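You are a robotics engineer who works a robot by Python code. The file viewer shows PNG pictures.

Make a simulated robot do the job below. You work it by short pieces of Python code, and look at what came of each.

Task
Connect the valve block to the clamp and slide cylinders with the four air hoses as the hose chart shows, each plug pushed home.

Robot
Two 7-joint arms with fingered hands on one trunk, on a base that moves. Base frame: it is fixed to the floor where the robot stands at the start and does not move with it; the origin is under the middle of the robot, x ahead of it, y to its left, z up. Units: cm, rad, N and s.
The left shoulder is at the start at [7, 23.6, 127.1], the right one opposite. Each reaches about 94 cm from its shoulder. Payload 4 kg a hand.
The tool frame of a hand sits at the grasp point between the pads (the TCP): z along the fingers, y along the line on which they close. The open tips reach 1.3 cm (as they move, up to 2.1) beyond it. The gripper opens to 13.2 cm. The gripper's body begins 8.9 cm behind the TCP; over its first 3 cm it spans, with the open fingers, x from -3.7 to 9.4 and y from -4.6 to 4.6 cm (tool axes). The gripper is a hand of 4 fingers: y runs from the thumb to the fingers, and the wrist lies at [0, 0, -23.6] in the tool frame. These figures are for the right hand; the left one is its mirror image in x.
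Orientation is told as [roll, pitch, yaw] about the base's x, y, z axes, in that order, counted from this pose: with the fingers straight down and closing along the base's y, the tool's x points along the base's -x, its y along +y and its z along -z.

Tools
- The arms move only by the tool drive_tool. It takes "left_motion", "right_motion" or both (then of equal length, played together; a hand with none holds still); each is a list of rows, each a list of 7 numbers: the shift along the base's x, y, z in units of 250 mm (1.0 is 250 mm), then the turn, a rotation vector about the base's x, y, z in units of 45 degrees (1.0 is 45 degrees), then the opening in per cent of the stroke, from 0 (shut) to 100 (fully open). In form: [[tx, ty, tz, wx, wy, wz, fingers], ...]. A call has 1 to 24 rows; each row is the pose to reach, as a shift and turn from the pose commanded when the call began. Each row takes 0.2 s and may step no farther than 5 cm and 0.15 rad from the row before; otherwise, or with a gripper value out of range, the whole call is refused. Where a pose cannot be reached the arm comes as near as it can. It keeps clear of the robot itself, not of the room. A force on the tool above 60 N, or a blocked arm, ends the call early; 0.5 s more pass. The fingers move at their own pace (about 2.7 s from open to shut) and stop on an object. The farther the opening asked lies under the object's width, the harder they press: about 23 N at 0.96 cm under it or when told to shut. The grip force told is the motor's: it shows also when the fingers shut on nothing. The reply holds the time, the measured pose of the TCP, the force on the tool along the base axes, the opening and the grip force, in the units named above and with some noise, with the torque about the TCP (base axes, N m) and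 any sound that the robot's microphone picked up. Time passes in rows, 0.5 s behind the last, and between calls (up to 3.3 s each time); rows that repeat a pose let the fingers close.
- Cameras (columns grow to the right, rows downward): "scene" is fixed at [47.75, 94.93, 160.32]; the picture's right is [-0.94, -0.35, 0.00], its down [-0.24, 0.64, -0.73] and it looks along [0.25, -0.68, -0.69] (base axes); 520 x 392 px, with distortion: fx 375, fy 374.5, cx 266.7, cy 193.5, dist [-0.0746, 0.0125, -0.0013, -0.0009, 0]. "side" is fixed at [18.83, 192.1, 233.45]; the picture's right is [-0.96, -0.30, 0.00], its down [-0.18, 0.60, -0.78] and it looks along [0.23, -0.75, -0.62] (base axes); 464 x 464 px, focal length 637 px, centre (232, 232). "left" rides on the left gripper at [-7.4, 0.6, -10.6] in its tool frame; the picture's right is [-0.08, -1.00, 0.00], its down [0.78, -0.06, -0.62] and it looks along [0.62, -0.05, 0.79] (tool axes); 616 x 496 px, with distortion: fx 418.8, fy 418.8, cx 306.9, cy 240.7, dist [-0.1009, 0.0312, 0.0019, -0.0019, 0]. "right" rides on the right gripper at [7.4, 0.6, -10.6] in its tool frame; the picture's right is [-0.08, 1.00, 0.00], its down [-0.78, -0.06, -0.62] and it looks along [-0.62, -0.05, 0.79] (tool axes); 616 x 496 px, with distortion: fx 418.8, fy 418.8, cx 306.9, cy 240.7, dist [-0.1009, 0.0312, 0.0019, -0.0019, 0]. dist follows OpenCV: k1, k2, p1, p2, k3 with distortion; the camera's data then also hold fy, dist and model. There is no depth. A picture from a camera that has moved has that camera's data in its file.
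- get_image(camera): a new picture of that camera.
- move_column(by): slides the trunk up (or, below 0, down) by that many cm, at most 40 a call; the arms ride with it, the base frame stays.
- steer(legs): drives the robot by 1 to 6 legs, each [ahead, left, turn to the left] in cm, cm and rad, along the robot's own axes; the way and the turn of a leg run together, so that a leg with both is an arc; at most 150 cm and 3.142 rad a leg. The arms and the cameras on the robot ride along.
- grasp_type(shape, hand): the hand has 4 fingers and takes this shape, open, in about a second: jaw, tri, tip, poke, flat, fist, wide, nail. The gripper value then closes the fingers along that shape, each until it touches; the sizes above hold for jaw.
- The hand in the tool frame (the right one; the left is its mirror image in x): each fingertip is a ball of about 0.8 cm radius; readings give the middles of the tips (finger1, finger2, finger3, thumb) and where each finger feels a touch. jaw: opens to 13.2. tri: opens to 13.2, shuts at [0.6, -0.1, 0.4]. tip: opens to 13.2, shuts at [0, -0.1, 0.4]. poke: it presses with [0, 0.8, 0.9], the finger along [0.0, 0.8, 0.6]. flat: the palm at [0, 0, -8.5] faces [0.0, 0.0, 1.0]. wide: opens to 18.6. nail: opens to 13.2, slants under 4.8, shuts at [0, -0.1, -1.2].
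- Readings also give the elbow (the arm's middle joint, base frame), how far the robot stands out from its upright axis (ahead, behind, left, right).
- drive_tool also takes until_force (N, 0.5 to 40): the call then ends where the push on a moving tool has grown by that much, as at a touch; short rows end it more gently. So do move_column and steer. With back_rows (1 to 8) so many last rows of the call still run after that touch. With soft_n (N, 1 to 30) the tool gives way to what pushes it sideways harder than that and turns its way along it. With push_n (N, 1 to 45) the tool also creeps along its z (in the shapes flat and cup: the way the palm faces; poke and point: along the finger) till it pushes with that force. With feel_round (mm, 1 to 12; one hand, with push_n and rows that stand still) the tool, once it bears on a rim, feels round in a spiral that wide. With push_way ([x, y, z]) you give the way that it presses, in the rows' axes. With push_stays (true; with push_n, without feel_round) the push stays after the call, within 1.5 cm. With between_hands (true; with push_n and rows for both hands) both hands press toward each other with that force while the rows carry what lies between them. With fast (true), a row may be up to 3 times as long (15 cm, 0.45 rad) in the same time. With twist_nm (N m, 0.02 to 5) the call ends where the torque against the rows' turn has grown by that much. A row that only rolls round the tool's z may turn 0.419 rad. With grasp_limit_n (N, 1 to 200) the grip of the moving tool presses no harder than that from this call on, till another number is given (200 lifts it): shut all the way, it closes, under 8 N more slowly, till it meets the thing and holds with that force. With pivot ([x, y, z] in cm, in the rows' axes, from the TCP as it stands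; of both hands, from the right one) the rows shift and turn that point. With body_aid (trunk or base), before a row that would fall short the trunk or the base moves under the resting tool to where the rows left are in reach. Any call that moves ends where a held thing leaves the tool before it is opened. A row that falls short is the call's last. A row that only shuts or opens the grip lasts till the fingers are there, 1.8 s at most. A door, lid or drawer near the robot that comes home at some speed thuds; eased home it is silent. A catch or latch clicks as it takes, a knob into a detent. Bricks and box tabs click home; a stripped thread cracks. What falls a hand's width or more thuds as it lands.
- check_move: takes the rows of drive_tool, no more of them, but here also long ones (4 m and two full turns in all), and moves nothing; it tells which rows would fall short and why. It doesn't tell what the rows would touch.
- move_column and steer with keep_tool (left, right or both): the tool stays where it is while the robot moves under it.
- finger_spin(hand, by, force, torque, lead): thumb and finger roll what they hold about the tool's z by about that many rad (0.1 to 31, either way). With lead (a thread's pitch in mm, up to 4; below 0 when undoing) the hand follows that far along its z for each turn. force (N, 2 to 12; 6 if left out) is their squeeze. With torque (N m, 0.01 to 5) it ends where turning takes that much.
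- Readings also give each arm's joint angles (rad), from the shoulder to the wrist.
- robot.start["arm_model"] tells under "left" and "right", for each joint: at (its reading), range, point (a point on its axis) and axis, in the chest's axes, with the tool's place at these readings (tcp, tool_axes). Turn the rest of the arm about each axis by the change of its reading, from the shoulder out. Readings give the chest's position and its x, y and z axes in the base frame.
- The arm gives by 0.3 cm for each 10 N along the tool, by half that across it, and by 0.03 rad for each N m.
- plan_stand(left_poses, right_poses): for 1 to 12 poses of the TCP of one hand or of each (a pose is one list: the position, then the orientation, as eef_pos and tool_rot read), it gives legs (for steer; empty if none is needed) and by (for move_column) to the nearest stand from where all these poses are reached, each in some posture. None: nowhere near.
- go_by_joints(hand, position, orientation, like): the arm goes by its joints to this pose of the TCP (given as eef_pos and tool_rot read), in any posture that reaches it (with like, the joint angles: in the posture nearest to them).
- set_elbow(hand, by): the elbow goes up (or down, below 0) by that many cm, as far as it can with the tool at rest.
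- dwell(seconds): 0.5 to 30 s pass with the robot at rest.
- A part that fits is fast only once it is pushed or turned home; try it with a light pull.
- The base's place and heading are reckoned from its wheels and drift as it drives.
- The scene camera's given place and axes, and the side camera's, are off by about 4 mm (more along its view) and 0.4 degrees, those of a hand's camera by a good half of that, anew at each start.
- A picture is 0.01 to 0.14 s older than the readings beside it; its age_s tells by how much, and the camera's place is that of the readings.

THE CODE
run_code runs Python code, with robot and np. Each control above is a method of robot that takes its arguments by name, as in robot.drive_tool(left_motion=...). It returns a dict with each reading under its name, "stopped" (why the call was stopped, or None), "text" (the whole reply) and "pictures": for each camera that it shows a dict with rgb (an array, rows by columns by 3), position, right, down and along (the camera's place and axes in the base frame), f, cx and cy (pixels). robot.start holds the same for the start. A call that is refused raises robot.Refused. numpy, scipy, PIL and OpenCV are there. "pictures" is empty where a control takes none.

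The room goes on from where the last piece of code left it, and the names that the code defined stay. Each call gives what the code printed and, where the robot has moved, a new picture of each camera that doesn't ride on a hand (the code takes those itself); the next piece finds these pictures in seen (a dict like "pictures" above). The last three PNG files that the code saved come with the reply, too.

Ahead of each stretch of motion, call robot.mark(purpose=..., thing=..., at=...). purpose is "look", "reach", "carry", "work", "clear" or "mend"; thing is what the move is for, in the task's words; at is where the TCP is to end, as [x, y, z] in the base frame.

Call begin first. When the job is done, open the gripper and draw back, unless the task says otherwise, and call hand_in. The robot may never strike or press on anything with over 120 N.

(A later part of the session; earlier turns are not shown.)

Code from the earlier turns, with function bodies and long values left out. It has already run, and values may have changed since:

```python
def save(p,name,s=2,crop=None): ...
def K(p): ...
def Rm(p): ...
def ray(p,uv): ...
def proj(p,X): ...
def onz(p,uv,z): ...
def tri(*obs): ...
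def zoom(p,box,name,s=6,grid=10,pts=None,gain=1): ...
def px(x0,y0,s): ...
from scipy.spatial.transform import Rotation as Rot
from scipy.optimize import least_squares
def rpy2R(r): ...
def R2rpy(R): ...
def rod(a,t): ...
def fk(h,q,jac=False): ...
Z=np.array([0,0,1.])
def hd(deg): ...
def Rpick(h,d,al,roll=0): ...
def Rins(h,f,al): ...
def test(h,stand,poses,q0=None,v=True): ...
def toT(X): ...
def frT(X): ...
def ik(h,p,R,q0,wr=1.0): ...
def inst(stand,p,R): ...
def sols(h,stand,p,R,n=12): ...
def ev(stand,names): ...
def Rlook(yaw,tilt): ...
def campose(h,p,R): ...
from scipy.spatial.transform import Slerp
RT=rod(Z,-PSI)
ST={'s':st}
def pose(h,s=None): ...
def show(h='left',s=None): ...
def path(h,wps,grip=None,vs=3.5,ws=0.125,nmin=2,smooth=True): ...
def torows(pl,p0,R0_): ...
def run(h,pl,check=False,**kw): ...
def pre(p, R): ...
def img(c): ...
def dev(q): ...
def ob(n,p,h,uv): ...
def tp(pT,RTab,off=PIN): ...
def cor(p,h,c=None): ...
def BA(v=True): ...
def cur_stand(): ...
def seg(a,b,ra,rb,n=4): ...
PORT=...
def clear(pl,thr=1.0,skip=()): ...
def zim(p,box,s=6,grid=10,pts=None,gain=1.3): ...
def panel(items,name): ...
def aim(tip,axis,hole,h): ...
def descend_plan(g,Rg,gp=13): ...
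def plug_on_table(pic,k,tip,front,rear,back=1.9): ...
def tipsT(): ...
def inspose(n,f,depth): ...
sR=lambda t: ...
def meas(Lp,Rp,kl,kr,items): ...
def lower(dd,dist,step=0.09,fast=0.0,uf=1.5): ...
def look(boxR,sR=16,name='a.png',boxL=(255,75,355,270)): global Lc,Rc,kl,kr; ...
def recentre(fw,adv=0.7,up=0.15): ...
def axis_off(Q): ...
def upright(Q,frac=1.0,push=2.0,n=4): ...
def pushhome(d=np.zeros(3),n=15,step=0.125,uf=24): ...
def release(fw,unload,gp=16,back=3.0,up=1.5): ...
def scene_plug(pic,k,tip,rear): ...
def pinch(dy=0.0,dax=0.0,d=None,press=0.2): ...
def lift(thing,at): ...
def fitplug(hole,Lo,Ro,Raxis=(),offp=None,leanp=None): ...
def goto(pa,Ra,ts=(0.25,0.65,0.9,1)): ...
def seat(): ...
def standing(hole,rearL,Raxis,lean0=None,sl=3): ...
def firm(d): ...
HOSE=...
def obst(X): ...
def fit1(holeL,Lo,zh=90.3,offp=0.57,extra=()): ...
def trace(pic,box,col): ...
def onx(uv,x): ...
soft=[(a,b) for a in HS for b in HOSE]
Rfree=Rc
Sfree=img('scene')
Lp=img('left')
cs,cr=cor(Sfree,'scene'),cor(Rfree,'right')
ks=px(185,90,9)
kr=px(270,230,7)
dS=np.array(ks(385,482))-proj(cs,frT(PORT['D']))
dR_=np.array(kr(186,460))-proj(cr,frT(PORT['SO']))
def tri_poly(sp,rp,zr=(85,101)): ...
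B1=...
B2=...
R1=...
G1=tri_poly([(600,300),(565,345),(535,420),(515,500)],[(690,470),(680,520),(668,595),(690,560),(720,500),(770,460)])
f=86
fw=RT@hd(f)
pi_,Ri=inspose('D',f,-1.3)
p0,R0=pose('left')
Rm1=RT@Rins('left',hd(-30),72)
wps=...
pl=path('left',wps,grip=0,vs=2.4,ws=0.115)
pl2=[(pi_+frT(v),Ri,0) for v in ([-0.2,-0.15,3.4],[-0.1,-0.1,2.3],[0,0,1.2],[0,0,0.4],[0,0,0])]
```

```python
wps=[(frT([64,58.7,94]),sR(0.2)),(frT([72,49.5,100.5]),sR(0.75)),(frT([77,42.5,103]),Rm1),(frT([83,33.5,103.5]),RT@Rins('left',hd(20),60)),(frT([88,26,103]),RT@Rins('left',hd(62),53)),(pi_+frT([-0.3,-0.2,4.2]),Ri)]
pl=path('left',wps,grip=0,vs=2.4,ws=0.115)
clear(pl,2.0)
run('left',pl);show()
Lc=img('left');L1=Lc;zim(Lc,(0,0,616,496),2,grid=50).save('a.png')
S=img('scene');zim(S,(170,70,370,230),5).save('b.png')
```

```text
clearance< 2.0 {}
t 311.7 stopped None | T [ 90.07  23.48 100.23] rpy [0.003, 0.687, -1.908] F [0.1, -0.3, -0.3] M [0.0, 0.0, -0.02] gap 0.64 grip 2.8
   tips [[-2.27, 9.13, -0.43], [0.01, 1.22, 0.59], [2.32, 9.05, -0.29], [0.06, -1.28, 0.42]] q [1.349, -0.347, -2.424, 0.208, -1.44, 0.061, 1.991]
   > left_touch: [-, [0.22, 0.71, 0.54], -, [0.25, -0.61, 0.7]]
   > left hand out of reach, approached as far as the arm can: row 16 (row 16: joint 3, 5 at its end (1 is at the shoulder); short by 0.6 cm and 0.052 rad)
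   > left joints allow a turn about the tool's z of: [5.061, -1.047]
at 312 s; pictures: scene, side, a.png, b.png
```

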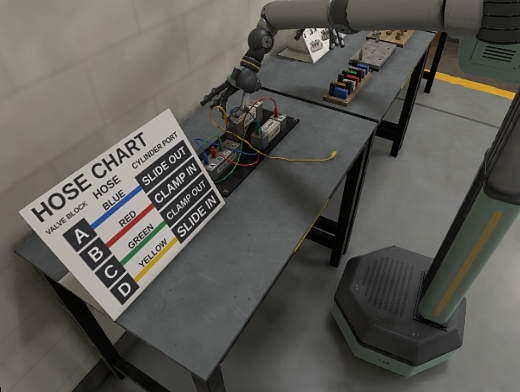

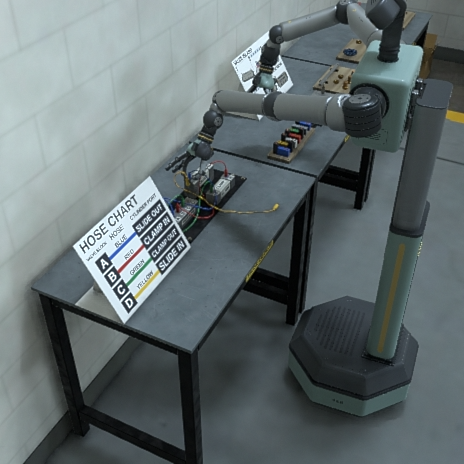

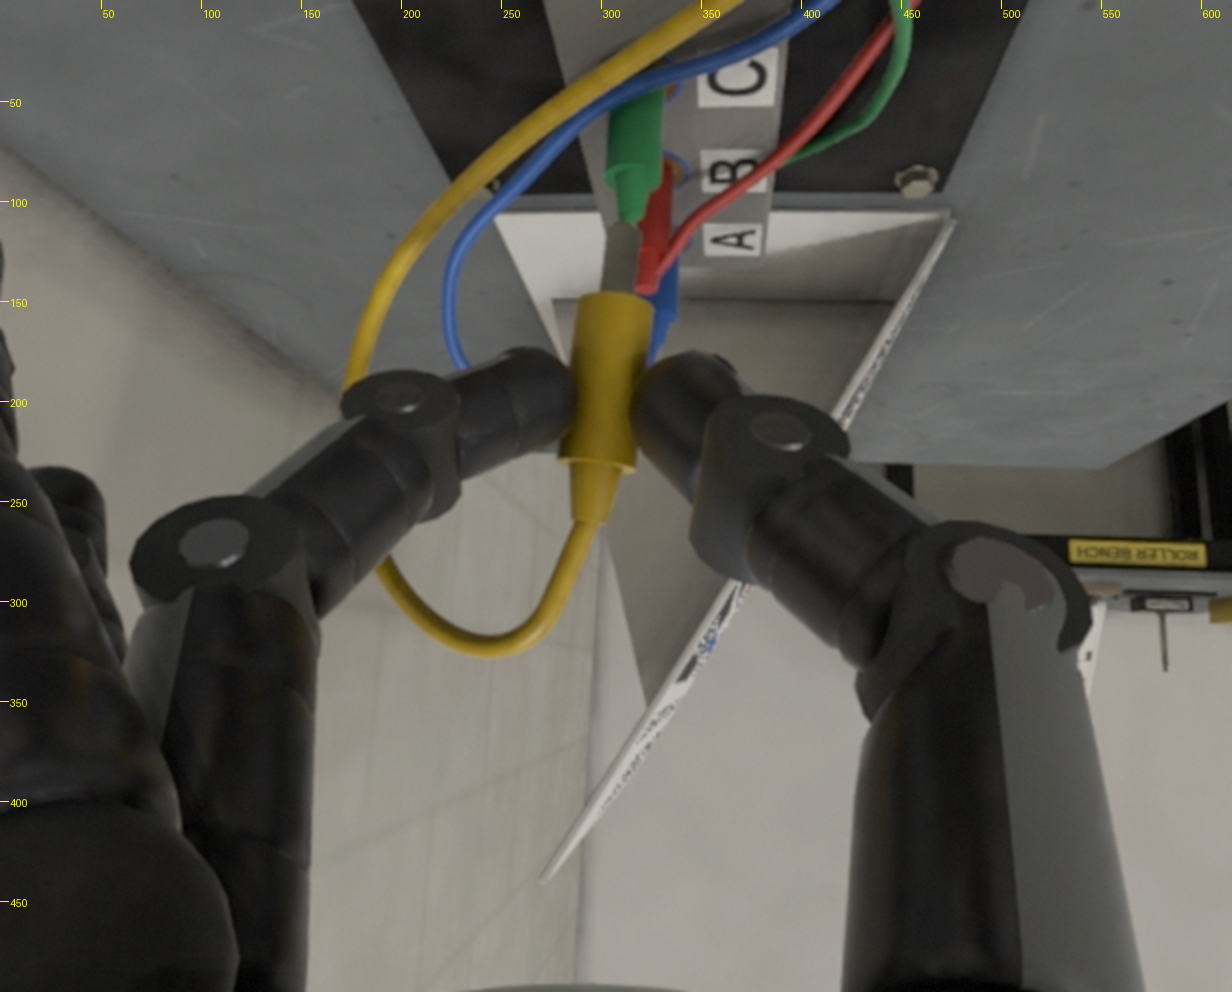

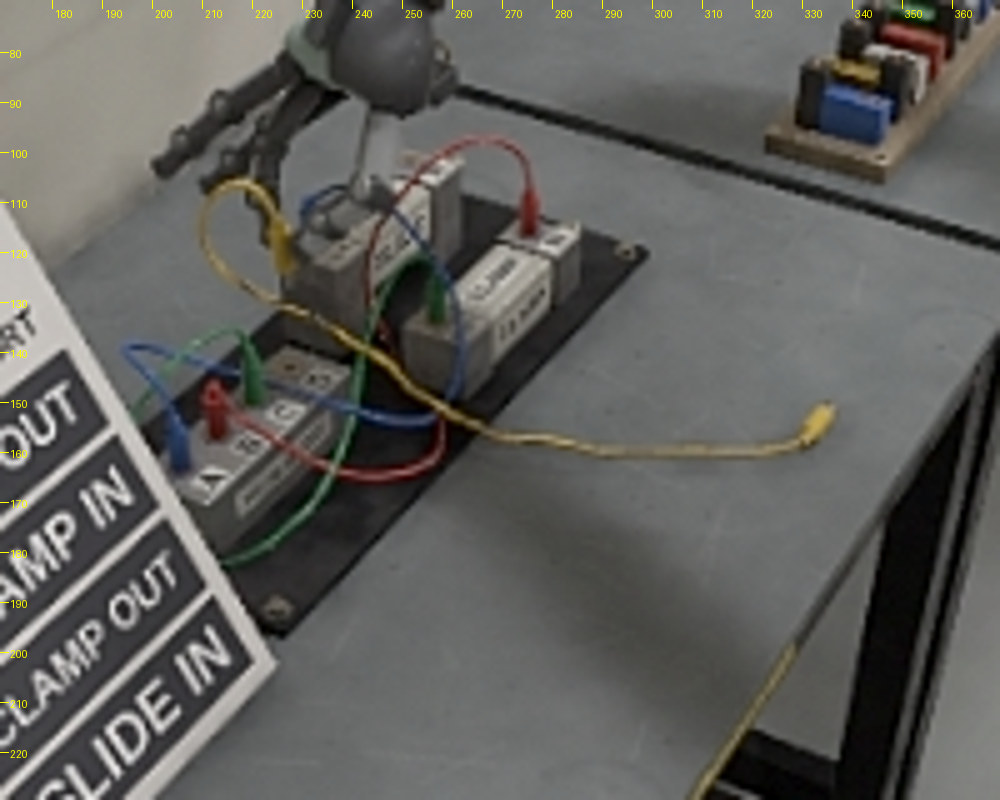

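```python
am=robot.start['arm_model']['left']
print(am.keys() if hasattr(am,'keys') else type(am))
J=am['joints'] if 'joints' in am else am
print(am)
for f_ in (86,80,76,72):
    print('--',f_);pl_=[inspose('D',f_,-3)+(0,),inspose('D',f_,-1.3)+(0,),inspose('D',f_,0.3)+(0,)];p_,R_=inspose('D',f_,1.3);pl_.append((p_-[0,0,1.2],R_,0));run('left',pl_,check=True)
print(ST['s']['text'])
```

```text
dict_keys(['at', 'range', 'point', 'axis', 'slides', 'tcp', 'tool_axes'])
{'at': [-0.36425, 2.49984, 0.45571, 2.13035, -0.9608, 0.6353, -1.97973], 'range': [[-1.15192, 2.96706], [-0.40143, 2.56563], [-2.56563, 2.56563], [0.03491, 2.51327], [-1.46608, 1.46608], [-2.00713, 2.00713], [-3.00197, 3.00197]], 'point': [[6.62, 16.13, 0.06], [6.62, 23.46, 0.06], [9.57, 29.69, 7.88], [19.38, 43.13, 25.88], [39.63, 26.87, 14.92], [43.94, 28.73, 8.62], [43.97, 28.73, 3.12]], 'axis': [[0.0, -1.0, -0.0007], [0.9354, 0.0003, -0.3535], [-0.2831, -0.5981, -0.7497], [0.2217, 0.7198, -0.6579], [-0.7353, -0.3197, -0.5976], [-0.3979, 0.9174, -0.0012], [-0.0052, -0.0009, 1.0]], 'slides': [False, False, False, False, False, False, False], 'tcp': [44.06, 28.75, -15.01], 'tool_axes': [[-1.0, -0.0003, -0.0052], [-0.0003, 1.0, 0.0009], [0.0052, 0.0009, -1.0]]}
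-- 86
left hand would fall short: row 1, 2, 3, 4 (row 1: joint 3, 5 at its end (1 is at the shoulder); short by 3.4 cm and 0.105 rad; another posture of the arm reaches the last pose; with body_aid the robot looks for a place from which the rows are in reach)
left fingertips at the last pose, as now bent (base frame): [[101.6, 4.4, 90.4], [94.4, 8.6, 91.2], [102.3, 7.9, 93.3], [91.9, 9.1, 91.3]]
-- 80
left hand would fall short: row 1, 2, 3, 4 (row 1: joint 3, 5 at its end (1 is at the shoulder); short by 3.2 cm and 0.017 rad; another posture of the arm reaches the last pose; with body_aid the robot looks for a place from which the rows are in reach)
left fingertips at the last pose, as now bent (base frame): [[101.1, 3.6, 90.4], [94.4, 8.5, 91.2], [102.1, 7.0, 93.3], [92.0, 9.2, 91.3]]
-- 76
left hand would fall short: row 1, 2, 3, 4 (row 1: joint 3 at its end (1 is at the shoulder); short by 1.1 cm and 0.017 rad; another posture of the arm reaches the last pose; with body_aid the robot looks for a place from which the rows are in reach)
left fingertips at the last pose, as now bent (base frame): [[100.7, 3.0, 90.4], [94.3, 8.4, 91.2], [102.0, 6.4, 93.3], [92.0, 9.3, 91.3]]
-- 72
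every row is in reach
left fingertips at the last pose, as now bent (base frame): [[100.3, 2.5, 90.4], [94.3, 8.3, 91.2], [101.8, 5.8, 93.3], [92.0, 9.4, 91.3]]
time_s: 311.7
left_eef_pos: [92.71, 8.29, 100.23]
left_tool_rot: [0.003, 0.687, -1.908]
left_ft_force: [0.1, -0.3, -0.3]
left_wrist_torque: [0.0, 0.0, -0.02]
left_finger_gap: 0.64
left_gripper_force: 2.8
left_shape: tip
left_fingertips: [[-2.27, 9.13, -0.43], [0.01, 1.22, 0.59], [2.32, 9.05, -0.29], [0.06, -1.28, 0.42]]
left_touch: [-, [0.22, 0.71, 0.54], -, [0.25, -0.61, 0.7]]
left_joint angles: [1.349, -0.347, -2.424, 0.208, -1.44, 0.061, 1.991]
left_elbow: [61.44, 2.44, 132.05]
left hand out of reach, approached as far as the arm can: row 16 (row 16: joint 3, 5 at its end (1 is at the shoulder); short by 0.6 cm and 0.052 rad)
right_eef_pos: [80.51, -40.35, 107.05]
right_tool_rot: [0.004, -0.405, 1.277]
right_ft_force: [-0.5, -0.5, -0.5]
right_wrist_torque: [0.01, -0.01, 0.0]
right_finger_gap: 13.19
right_gripper_force: 0.1
right_shape: tip
right_fingertips: [[2.31, 10.33, -1.37], [-0.01, 7.4, 0.45], [-2.29, 10.16, -1.26], [-0.03, -7.56, 0.37]]
right_joint angles: [1.838, 0.932, -2.175, 1.494, -0.883, 0.463, -0.696]
right_elbow: [48.9, -56.75, 145.97]
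left joints allow a turn about the tool's z of: [5.061, -1.047]
trunk travel left (down, up): [-89.4, 4.6]
robot x, y, heading: [23.23, -4.7, -0.072]
stands out: [79.0, 28.8, 30.7, 58.1]
chest position: [23.73, -5.18, 141.63]
chest axes: [[0.9976, -0.0688, -0.0044], [0.0689, 0.9976, 0.002], [0.0043, -0.0023, 1.0]]
at 312 s; pictures: scene, side
```

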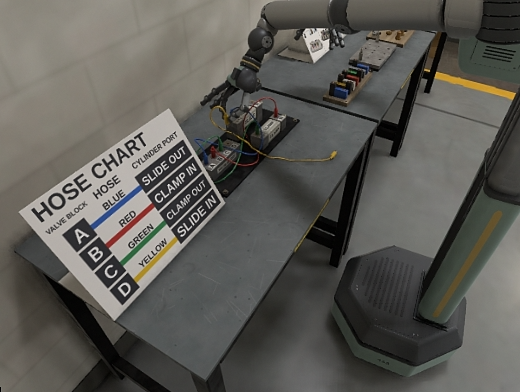

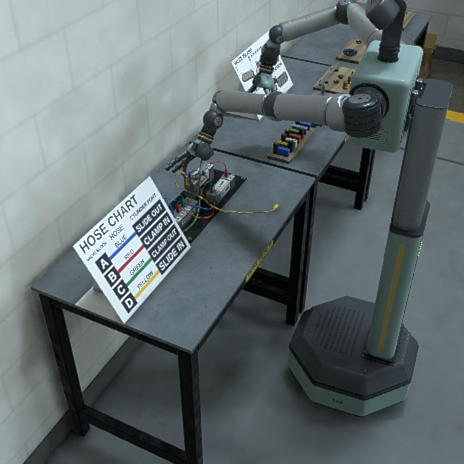

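```python
def FK(h,q):
    am=robot.start['arm_model'][h];Rr=np.eye(3);t=np.zeros(3)
    for i in range(7):
        a=np.array(am['axis'][i]);a/=np.linalg.norm(a);pt=np.array(am['point'][i]);Rj=Rot.from_rotvec(a*(q[i]-am['at'][i])).as_matrix()
        t=t+Rr@(pt-Rj@pt);Rr=Rr@Rj
    return Rr@np.array(am['tcp'])+t,Rr@np.array(am['tool_axes']).T
s=ST['s'];cp=np.array(s['chest position']);CA=np.array(s['chest axes']).T
q0=np.array(s['left_joint angles']);pf,Rf=FK('left',q0);print(cp+CA@pf,pose('left')[0],np.abs(CA@Rf-pose('left')[1]).max())
def IK(h,p,R,q0,dc):
    rg=np.array(robot.start['arm_model'][h]['range']);mid=rg.mean(1);hw=(rg[:,1]-rg[:,0])/2
    def f(q):
        pf,Rf=FK(h,q);m=np.minimum(q-rg[:,0],rg[:,1]-q)
        return np.r_[(cp+dc+CA@pf-p)*3,Rot.from_matrix(CA@Rf@R.T).as_rotvec()*100,np.clip(0.45-m,0,None)*2,(q-q0)*0.05]
    r=least_squares(f,np.clip(q0,rg[:,0]+1e-3,rg[:,1]-1e-3),bounds=(rg[:,0],rg[:,1]));q=r.x
    return q,np.minimum(q-rg[:,0],rg[:,1]-q).min(),np.abs(r.fun[:6]).max()
for sh in ([0,0,0],[0,0,-8],[0,-10,0],[0,-14,0],[0,-10,-5],[0,-14,-4],[0,-18,0]):
    dc=frT(sh);o=[]
    for f_ in (78,84):
        for dep in (-5.5,1.3):
            p_,R_=inspose('D',f_,dep);q,m,e=IK('left',p_,R_,q0,dc);o.append((round(m,2),round(e,1),round(q[3],2)))
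    qr,mr,er=IK('right',*pose('right'),np.array(s['right_joint angles']),dc)
    print(sh,[tuple(float(v) for v in x) for x in o],'right',round(mr,2))
```

```text
[ 92.56   8.14 100.53] [ 92.71   8.29 100.23] 0.004694158232298057
[0, 0, 0] [(0.0, 0.5, 0.3), (0.0, 3.4, 0.23), (0.0, 3.3, 0.27), (0.0, 6.0, 0.24)] right 0.45
[0, 0, -8] [(0.0, 0.0, 0.66), (0.04, 0.2, 0.3), (0.0, 1.1, 0.52), (0.0, 2.6, 0.28)] right 0.42
[0, -10, 0] [(0.1, 0.0, 0.6), (0.0, 0.6, 0.26), (0.01, 0.3, 0.32), (0.0, 3.4, 0.24)] right 0.48
[0, -14, 0] [(0.14, 0.0, 0.66), (0.45, 0.0, 0.53), (0.11, 0.1, 0.29), (0.0, 2.8, 0.23)] right 0.51
[0, -10, -5] [(0.06, 0.0, 0.79), (0.12, 0.0, 0.52), (0.0, 0.0, 0.5), (0.0, 0.8, 0.27)] right 0.49
[0, -14, -4] [(0.1, 0.0, 0.8), (0.18, 0.0, 0.54), (0.04, 0.0, 0.53), (0.0, 0.7, 0.27)] right 0.52
[0, -18, 0] [(0.17, 0.0, 0.69), (0.45, 0.0, 0.51), (0.14, 0.0, 0.35), (0.0, 2.6, 0.23)] right 0.54
at 312 s; pictures: none, as the robot has not moved
```

```python
for sh in ([4,0,0],[4,0,-4],[5,0,-3],[6,0,0],[6,0,-4],[4,-5,-2],[3,-8,-2],[4,-8,0]):
    dc=frT(sh);o=[]
    for f_ in (78,82):
        for dep in (-5.5,-1.3,1.3):
            p_,R_=inspose('D',f_,dep);q,m,e=IK('left',p_,R_,q0,dc);o.append((round(m,2),round(q[3],2)))
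    print(sh,[tuple(float(v) for v in x) for x in o])
Sd=img('side');zim(S,(290,150,500,392),4).save('a.png');zim(Sd,(230,200,440,430),4).save('b.png')
```

```text
[4, 0, 0] [(0.0, 0.78), (0.03, 0.57), (0.07, 0.43), (0.0, 0.66), (0.02, 0.32), (0.0, 0.28)]
[4, 0, -4] [(0.0, 0.93), (0.0, 0.78), (0.02, 0.68), (0.0, 0.83), (0.0, 0.65), (0.0, 0.5)]
[5, 0, -3] [(0.0, 0.98), (0.01, 0.83), (0.02, 0.74), (0.0, 0.88), (0.0, 0.71), (0.0, 0.58)]
[6, 0, 0] [(0.01, 0.96), (0.02, 0.79), (0.04, 0.69), (0.0, 0.86), (0.0, 0.66), (0.02, 0.51)]
[6, 0, -4] [(0.01, 1.08), (0.01, 0.95), (0.02, 0.87), (0.0, 0.99), (0.0, 0.85), (0.0, 0.76)]
[4, -5, -2] [(0.04, 0.98), (0.06, 0.83), (0.08, 0.74), (0.01, 0.86), (0.03, 0.69), (0.05, 0.58)]
[3, -8, -2] [(0.07, 0.95), (0.09, 0.8), (0.0, 0.03), (0.03, 0.83), (0.06, 0.65), (0.09, 0.53)]
[4, -8, 0] [(0.08, 0.97), (0.1, 0.81), (0.13, 0.71), (0.04, 0.85), (0.07, 0.67), (0.11, 0.54)]
at 312 s; pictures: a.png, b.png
```

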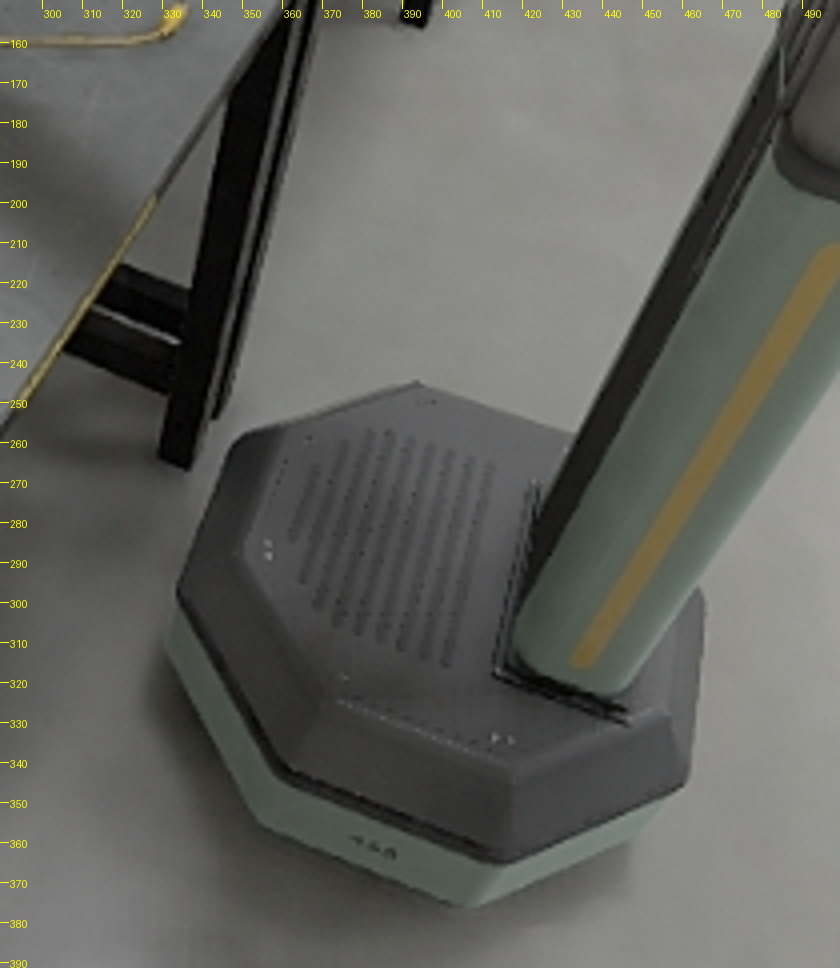

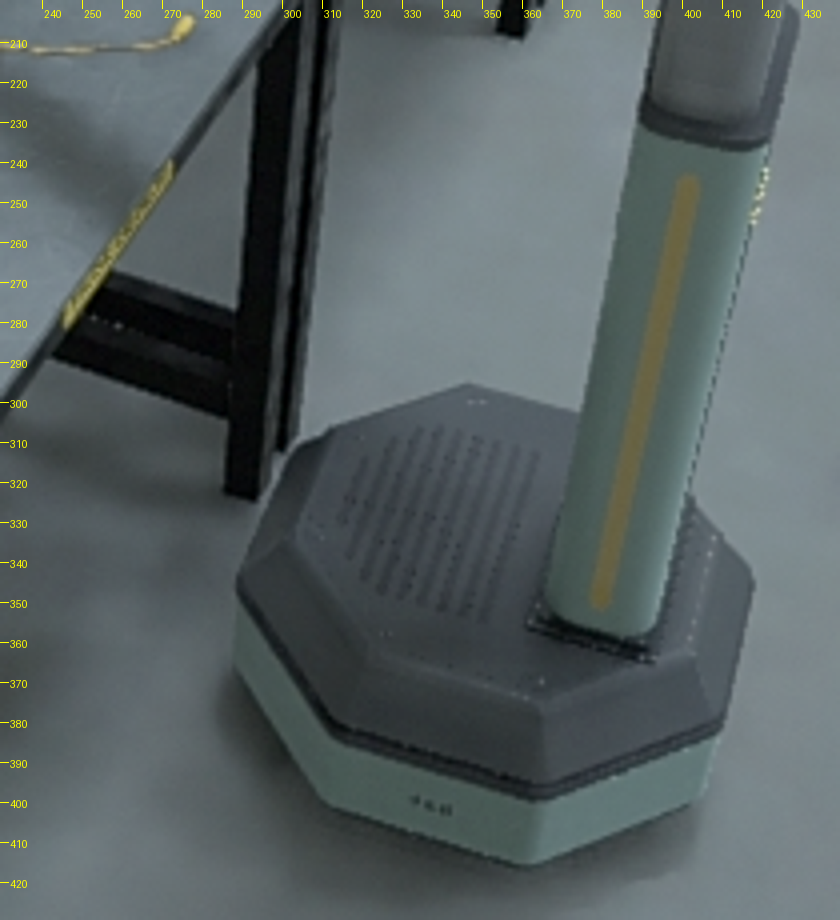

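```python
cs,cd=cor(S,'scene'),Sd;ka=px(290,150,4);kb=px(230,200,4)
try: cd=cor(Sd,'side')
except Exception as e: print(e)
for n,a,b in [('leg front-left foot',(190,471),(256,501)),('leg back-left foot',(158,460),(224,494)),('leg2',(222,418),(290,452)),('base FL',(177,592),(237,584)),('base FR',(235,438),(300,445)),('base RF',(418,382),(467,383)),('base LF',(282,773),(335,737))]:
    X,e=tri((cs,ka(*a)),(cd,kb(*b)));print(n,toT(X),'on z0',toT(onz(cs,ka(*a),0)),toT(onz(cd,kb(*b),0)),'on z18',toT(onz(cs,ka(*a),18)))
q,m,e=IK('left',*inspose('D',78,-1.3),q0,frT([4,0,0]));print(q)
for sh in ([2,-14,0],[3,-14,0],[2,-18,0],[3,-18,0],[2,-22,0],[0,-22,-3]):
    dc=frT(sh);o=[]
    for f_ in (78,82):
        for dep in (-5.5,-1.3,1.3):
            p_,R_=inspose('D',f_,dep);q,m,e=IK('left',p_,R_,np.array([1.4,0.14,-2.1,0.78,-1.25,-0.38,2.0]),dc);o.append((round(m,2),round(q[3],2)))
    print(sh,[tuple(float(v) for v in x) for x in o])
```

```text
'side'
leg front-left foot [55.89 -9.13  7.54] on z0 [ 57.61 -14.01   0.  ] [ 57.73 -16.5    0.  ] on z18 [54.65 -1.01 18.  ]
leg back-left foot [60.2  -9.6   6.31] on z0 [ 61.91 -13.6    0.  ] [ 61.74 -15.8    0.  ] on z18 [58.46 -0.65 18.  ]
leg2 [ 55.81 -20.29   5.61] on z0 [ 57.15 -24.03   0.  ] [ 57.09 -26.24   0.  ] on z18 [54.25 -9.91 18.  ]
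base FL [48.65 16.5  22.5 ] on z0 [52.17  3.24  0.  ] [54.61 -2.95  0.  ] on z18 [49.83 14.3  18.  ]
base FR [50.41 -5.52 22.51] on z0 [ 54.44 -21.78   0.  ] [ 56.41 -27.95   0.  ] on z18 [51.84 -7.91 18.  ]
base RF [ 34.82 -18.51  27.89] on z0 [ 35.93 -42.77   0.  ] [ 41.09 -48.23   0.  ] on z18 [ 35.41 -26.54  18.  ]
base LF [32.41 28.01 18.81] on z0 [33.07 18.74  0.  ] [35.95 13.04  0.  ] on z18 [32.88 28.05 18.  ]
[ 1.34 -0.18 -2.18  0.57 -1.44 -0.26  2.16]
[2, -14, 0] [(0.12, 0.86), (0.17, 0.7), (0.21, 0.58), (0.09, 0.73), (0.14, 0.53), (0.2, 0.35)]
[3, -14, 0] [(0.12, 0.94), (0.16, 0.8), (0.2, 0.69), (0.09, 0.83), (0.13, 0.66), (0.18, 0.53)]
[2, -18, 0] [(0.16, 0.87), (0.21, 0.72), (0.26, 0.61), (0.13, 0.75), (0.19, 0.57), (0.24, 0.4)]
[3, -18, 0] [(0.15, 0.95), (0.2, 0.81), (0.24, 0.71), (0.12, 0.84), (0.17, 0.68), (0.22, 0.56)]
[2, -22, 0] [(0.2, 0.86), (0.26, 0.72), (0.31, 0.6), (0.17, 0.74), (0.23, 0.56), (0.29, 0.39)]
[0, -22, -3] [(0.18, 0.77), (0.24, 0.63), (0.28, 0.5), (0.15, 0.62), (0.21, 0.42), (0.45, 0.52)]
at 312 s; pictures: none, as the robot has not moved
```

```python
f=79;fw=RT@hd(f);lf=np.cross(Z,fw)
pi_,Ri=inspose('D',f,-1.3)
robot.mark(purpose='carry',thing='yellow hose plug to port D',at=pi_.tolist())
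pb,Rb=pose('left');prb,Rrb=pose('right')
s=robot.steer(legs=[[0.4,-16.0,0.0]],keep_tool='both');ST['s']=s
show();print(s['robot x, y, heading'],'left moved',toT(pose('left')[0]-pb),'right moved',toT(pose('right')[0]-prb))
Lc=img('left');zim(Lc,(0,0,616,496),2,grid=50).save('a.png')
S=img('scene');zim(S,(170,70,370,230),5).save('b.png')
Rc=img('right');zim(Rc,(250,210,430,390),5).save('c.png')
```

```text
t 316.1 stopped None | T [ 89.69  24.11 100.36] rpy [-0.006, 0.686, -1.909] F [0.4, -0.4, 0.3] M [0.01, 0.01, -0.02] gap 0.63 grip 3.2
   tips [[-2.3, 9.01, -0.36], [0.01, 1.22, 0.59], [2.28, 9.06, -0.25], [0.06, -1.28, 0.42]] q [1.536, 0.213, -2.176, 0.918, -1.382, -0.269, 2.094]
   > left_touch: [-, [0.14, 0.59, 0.58], -, [0.28, -0.65, 0.73]]
[22.41, -20.45, -0.067] left moved [-0.38  0.64  0.13] right moved [ 0.03  0.43 -0.12]
at 316 s; pictures: scene, side, a.png, b.png, c.png
```

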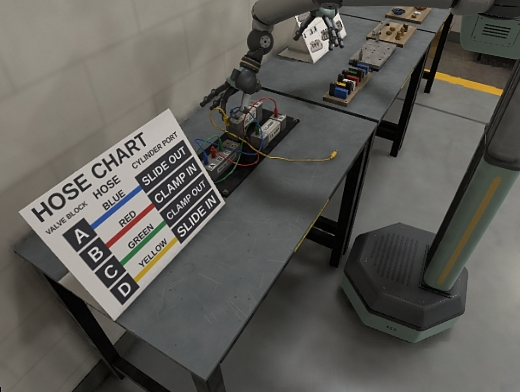

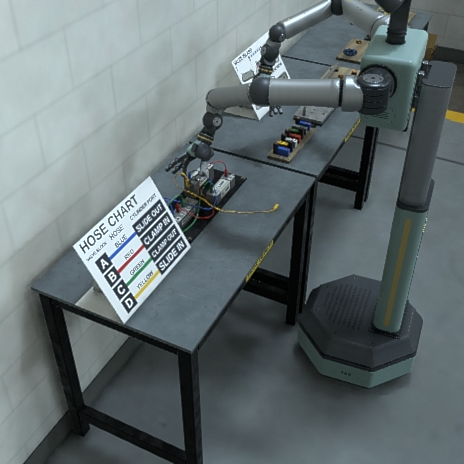

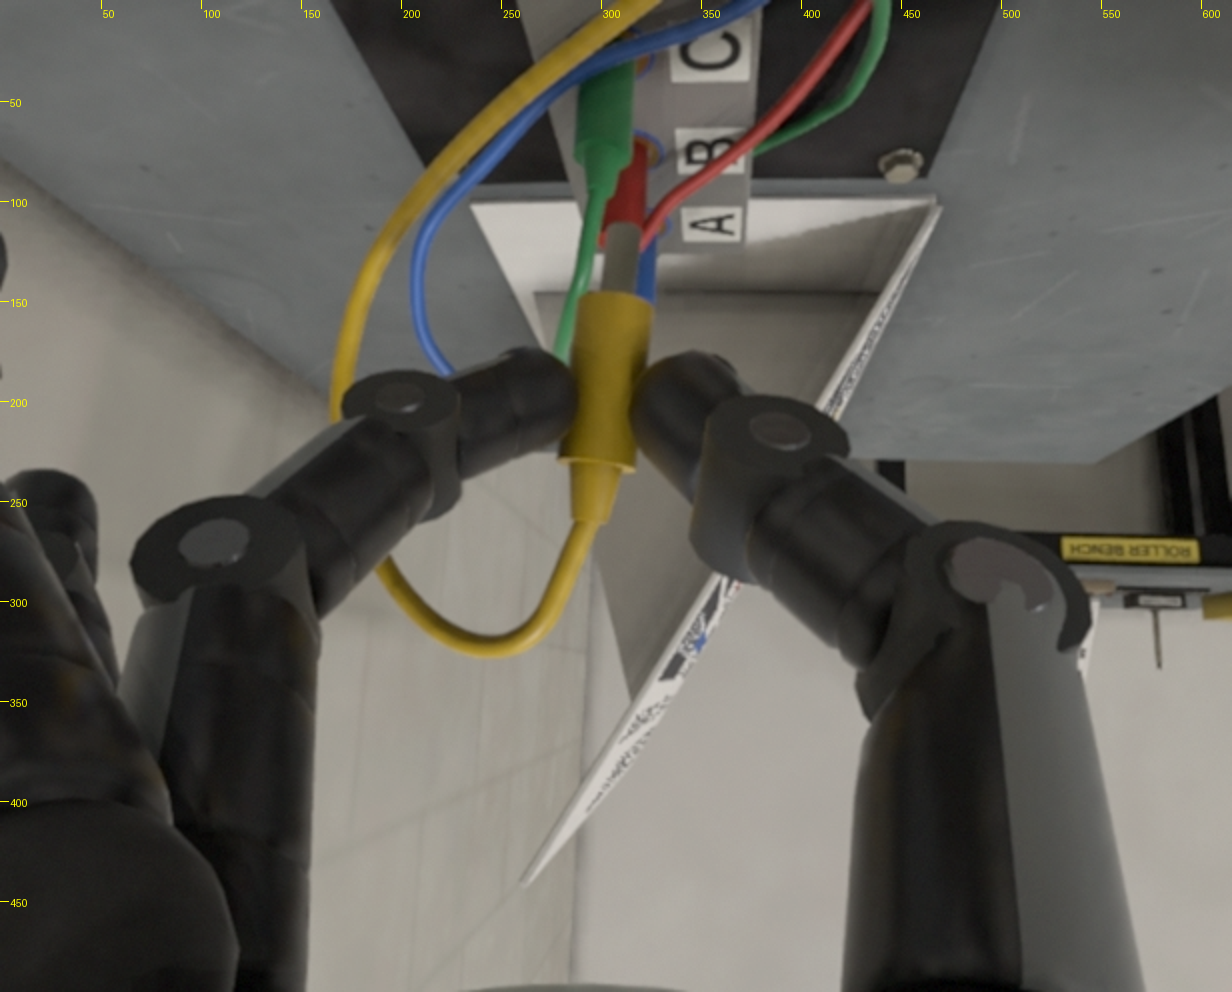

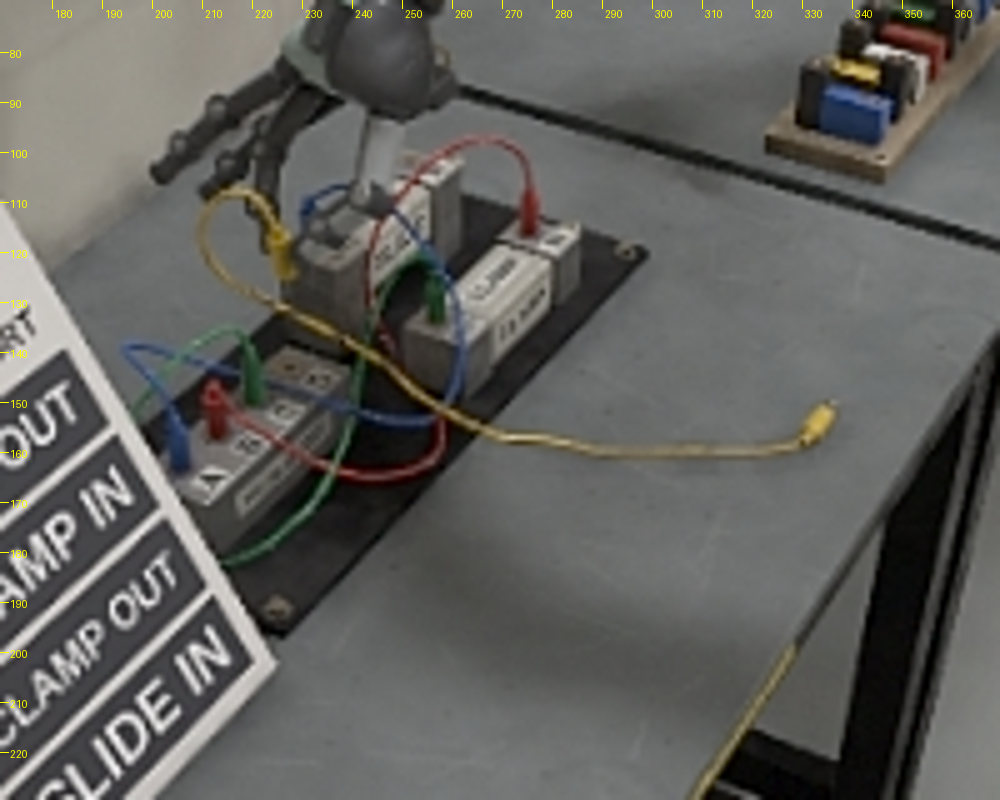

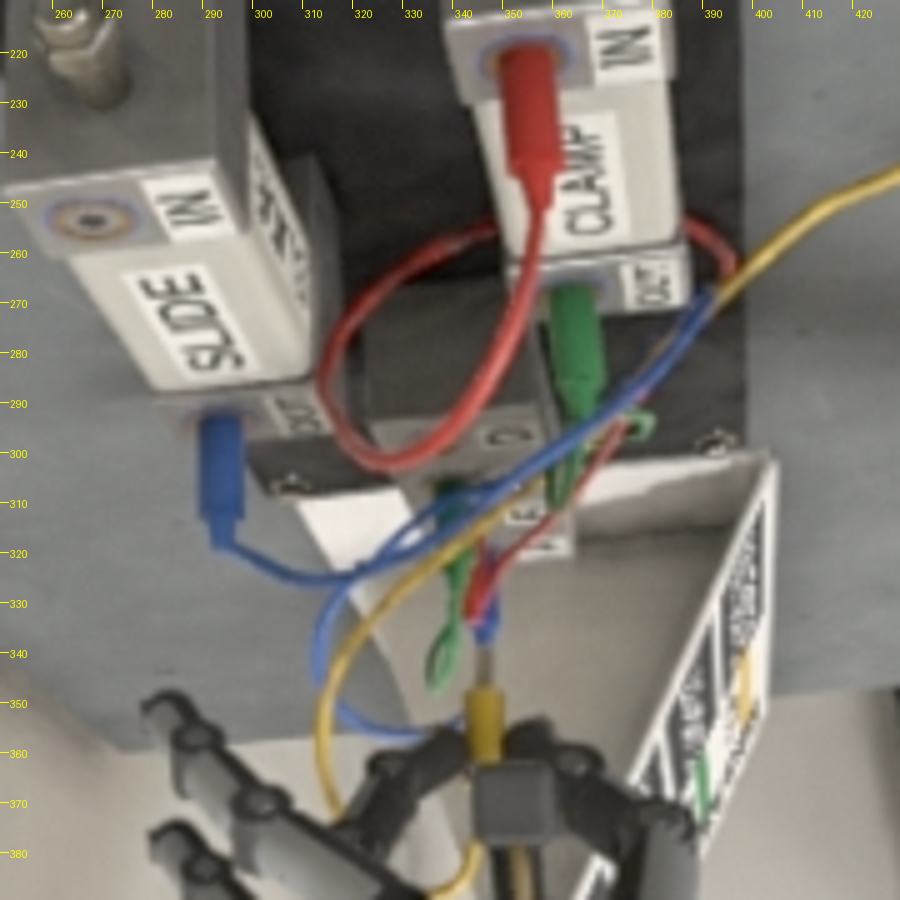

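```python
cs,cr,cl=cor(S,'scene'),cor(Rc,'right'),cor(Lc,'left');ks=px(170,70,5);kr=px(250,210,5);k2=px(0,0,2)
print('SI by right',toT(onz(cr,kr(91,221),92.9)),'SO',toT(onz(cr,kr(221,422),92.9)),'CO',toT(onz(cr,kr(571,292),90.3)),'CI',toT(onz(cr,kr(527,58),90.3)))
print('before: SI',toT(onz(cor(Rfree,'right'),px(270,230,7)(8,183),92.9)),'SO',toT(onz(cor(Rfree,'right'),px(270,230,7)(186,460),92.9)),'CO',toT(onz(cor(Rfree,'right'),px(270,230,7)(668,272),90.3)))
for zz in (90.3,90.5):
    print('left: label C',toT(onz(cl,k2(710,50),zz)),'before',toT(onz(cor(L1,'left'),k2(736,76),zz)),'label A',toT(onz(cl,k2(711,224),zz)),'before',toT(onz(cor(L1,'left'),k2(732,240),zz)),'B',toT(onz(cl,k2(630,151),zz)))
dS=np.array([-0.53,-0.15]);dR_=np.array(kr(221,422))-proj(cr,frT(PORT['SO']))
Y1=tri_poly([(203,240),(215,268),(250,292),(290,312),(330,333),(365,352),(410,390),(460,420)],[(335,800),(322,740),(335,660),(380,600),(450,548),(530,490),(600,420),(680,335),(740,275),(820,210),(900,178)],(85,103))
```

```text
SI by right [95.56  1.98 92.9 ] SO [95.44 14.25 92.9 ] CO [85.77 14.1  90.3 ] CI [85.78  1.8  90.3 ]
before: SI [95.24  2.04 92.9 ] SO [95.1  14.31 92.9 ] CO [85.49 13.86 90.3 ]
left: label C [88.4  28.17 90.3 ] before [88.21 28.23 90.3 ] label A [88.42 35.83 90.3 ] before [88.2  35.96 90.3 ] B [90.58 31.93 90.3 ]
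left: label C [88.4  27.94 90.5 ] before [88.21 27.99 90.5 ] label A [88.42 35.49 90.5 ] before [88.2 35.6 90.5] B [90.55 31.65 90.5 ]
(203, 240) 0.2 [94.81 25.91 99.5 ]
(215, 268) 0.4 [94.48 25.51 97.4 ]
(250, 292) 0.6 [92.91 24.36 95.5 ]
(290, 312) 0.3 [90.69 23.43 94.2 ]
(330, 333) 0.0 [88.29 22.71 93.  ]
(365, 352) 0.5 [86.34 21.85 91.7 ]
(410, 390) 0.4 [83.5  21.26 89.4 ]
(460, 420) 0.3 [80.54 20.15 87.4 ]
at 316 s; pictures: none, as the robot has not moved
```

```python
PORT['D']=np.array([90.8,24.15,90.45])
pi_,Ri=inspose('D',f,-1.5)
p0,R0=pose('left');sl=Slerp([0,1],Rot.from_matrix([R0,Ri]))
print(toT(p0),toT(pi_))
pl=[(pi_+frT(v),sR(t),0) for v,t in (([-0.6,0.9,4.2],0.4),([-0.3,1.2,3.3],0.8),([0,1.2,2.1],1),([0,1.1,1.0],1),([0,0.9,0.3],1),([0,0.5,0],1),([0,0.15,0],1))]
clear(pl,0.8,skip=soft)
run('left',pl,until_force=5);show()
Lc=img('left');zim(Lc,(0,0,616,496),2,grid=50).save('b.png')
look((315,280,365,355),14,boxL=(255,60,355,270))
S=img('scene');zim(S,(205,110,255,160),18).save('c.png')
```

```text
[ 89.69  24.11 100.36] [90.62 23.25 95.49]
clearance< 0.8 {}
t 319.8 stopped None | T [90.67 23.24 95.32] rpy [0.005, 0.697, -1.926] F [0.0, 0.2, -0.5] M [0.02, -0.01, -0.01] gap 0.63 grip 2.8
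   tips [[-2.3, 9.01, -0.36], [0.01, 1.22, 0.59], [2.28, 9.06, -0.25], [0.06, -1.28, 0.42]] q [1.417, 0.131, -2.204, 0.74, -1.29, -0.281, 2.032]
   > left_touch: [-, [0.21, 0.59, 0.68], -, [0.18, -0.55, 0.74]]
   > left joints allow a turn about the tool's z of: [5.061, -4.538]
offsets [   0  600 1300]
at 320 s; pictures: scene, side, b.png, a.png, c.png
```

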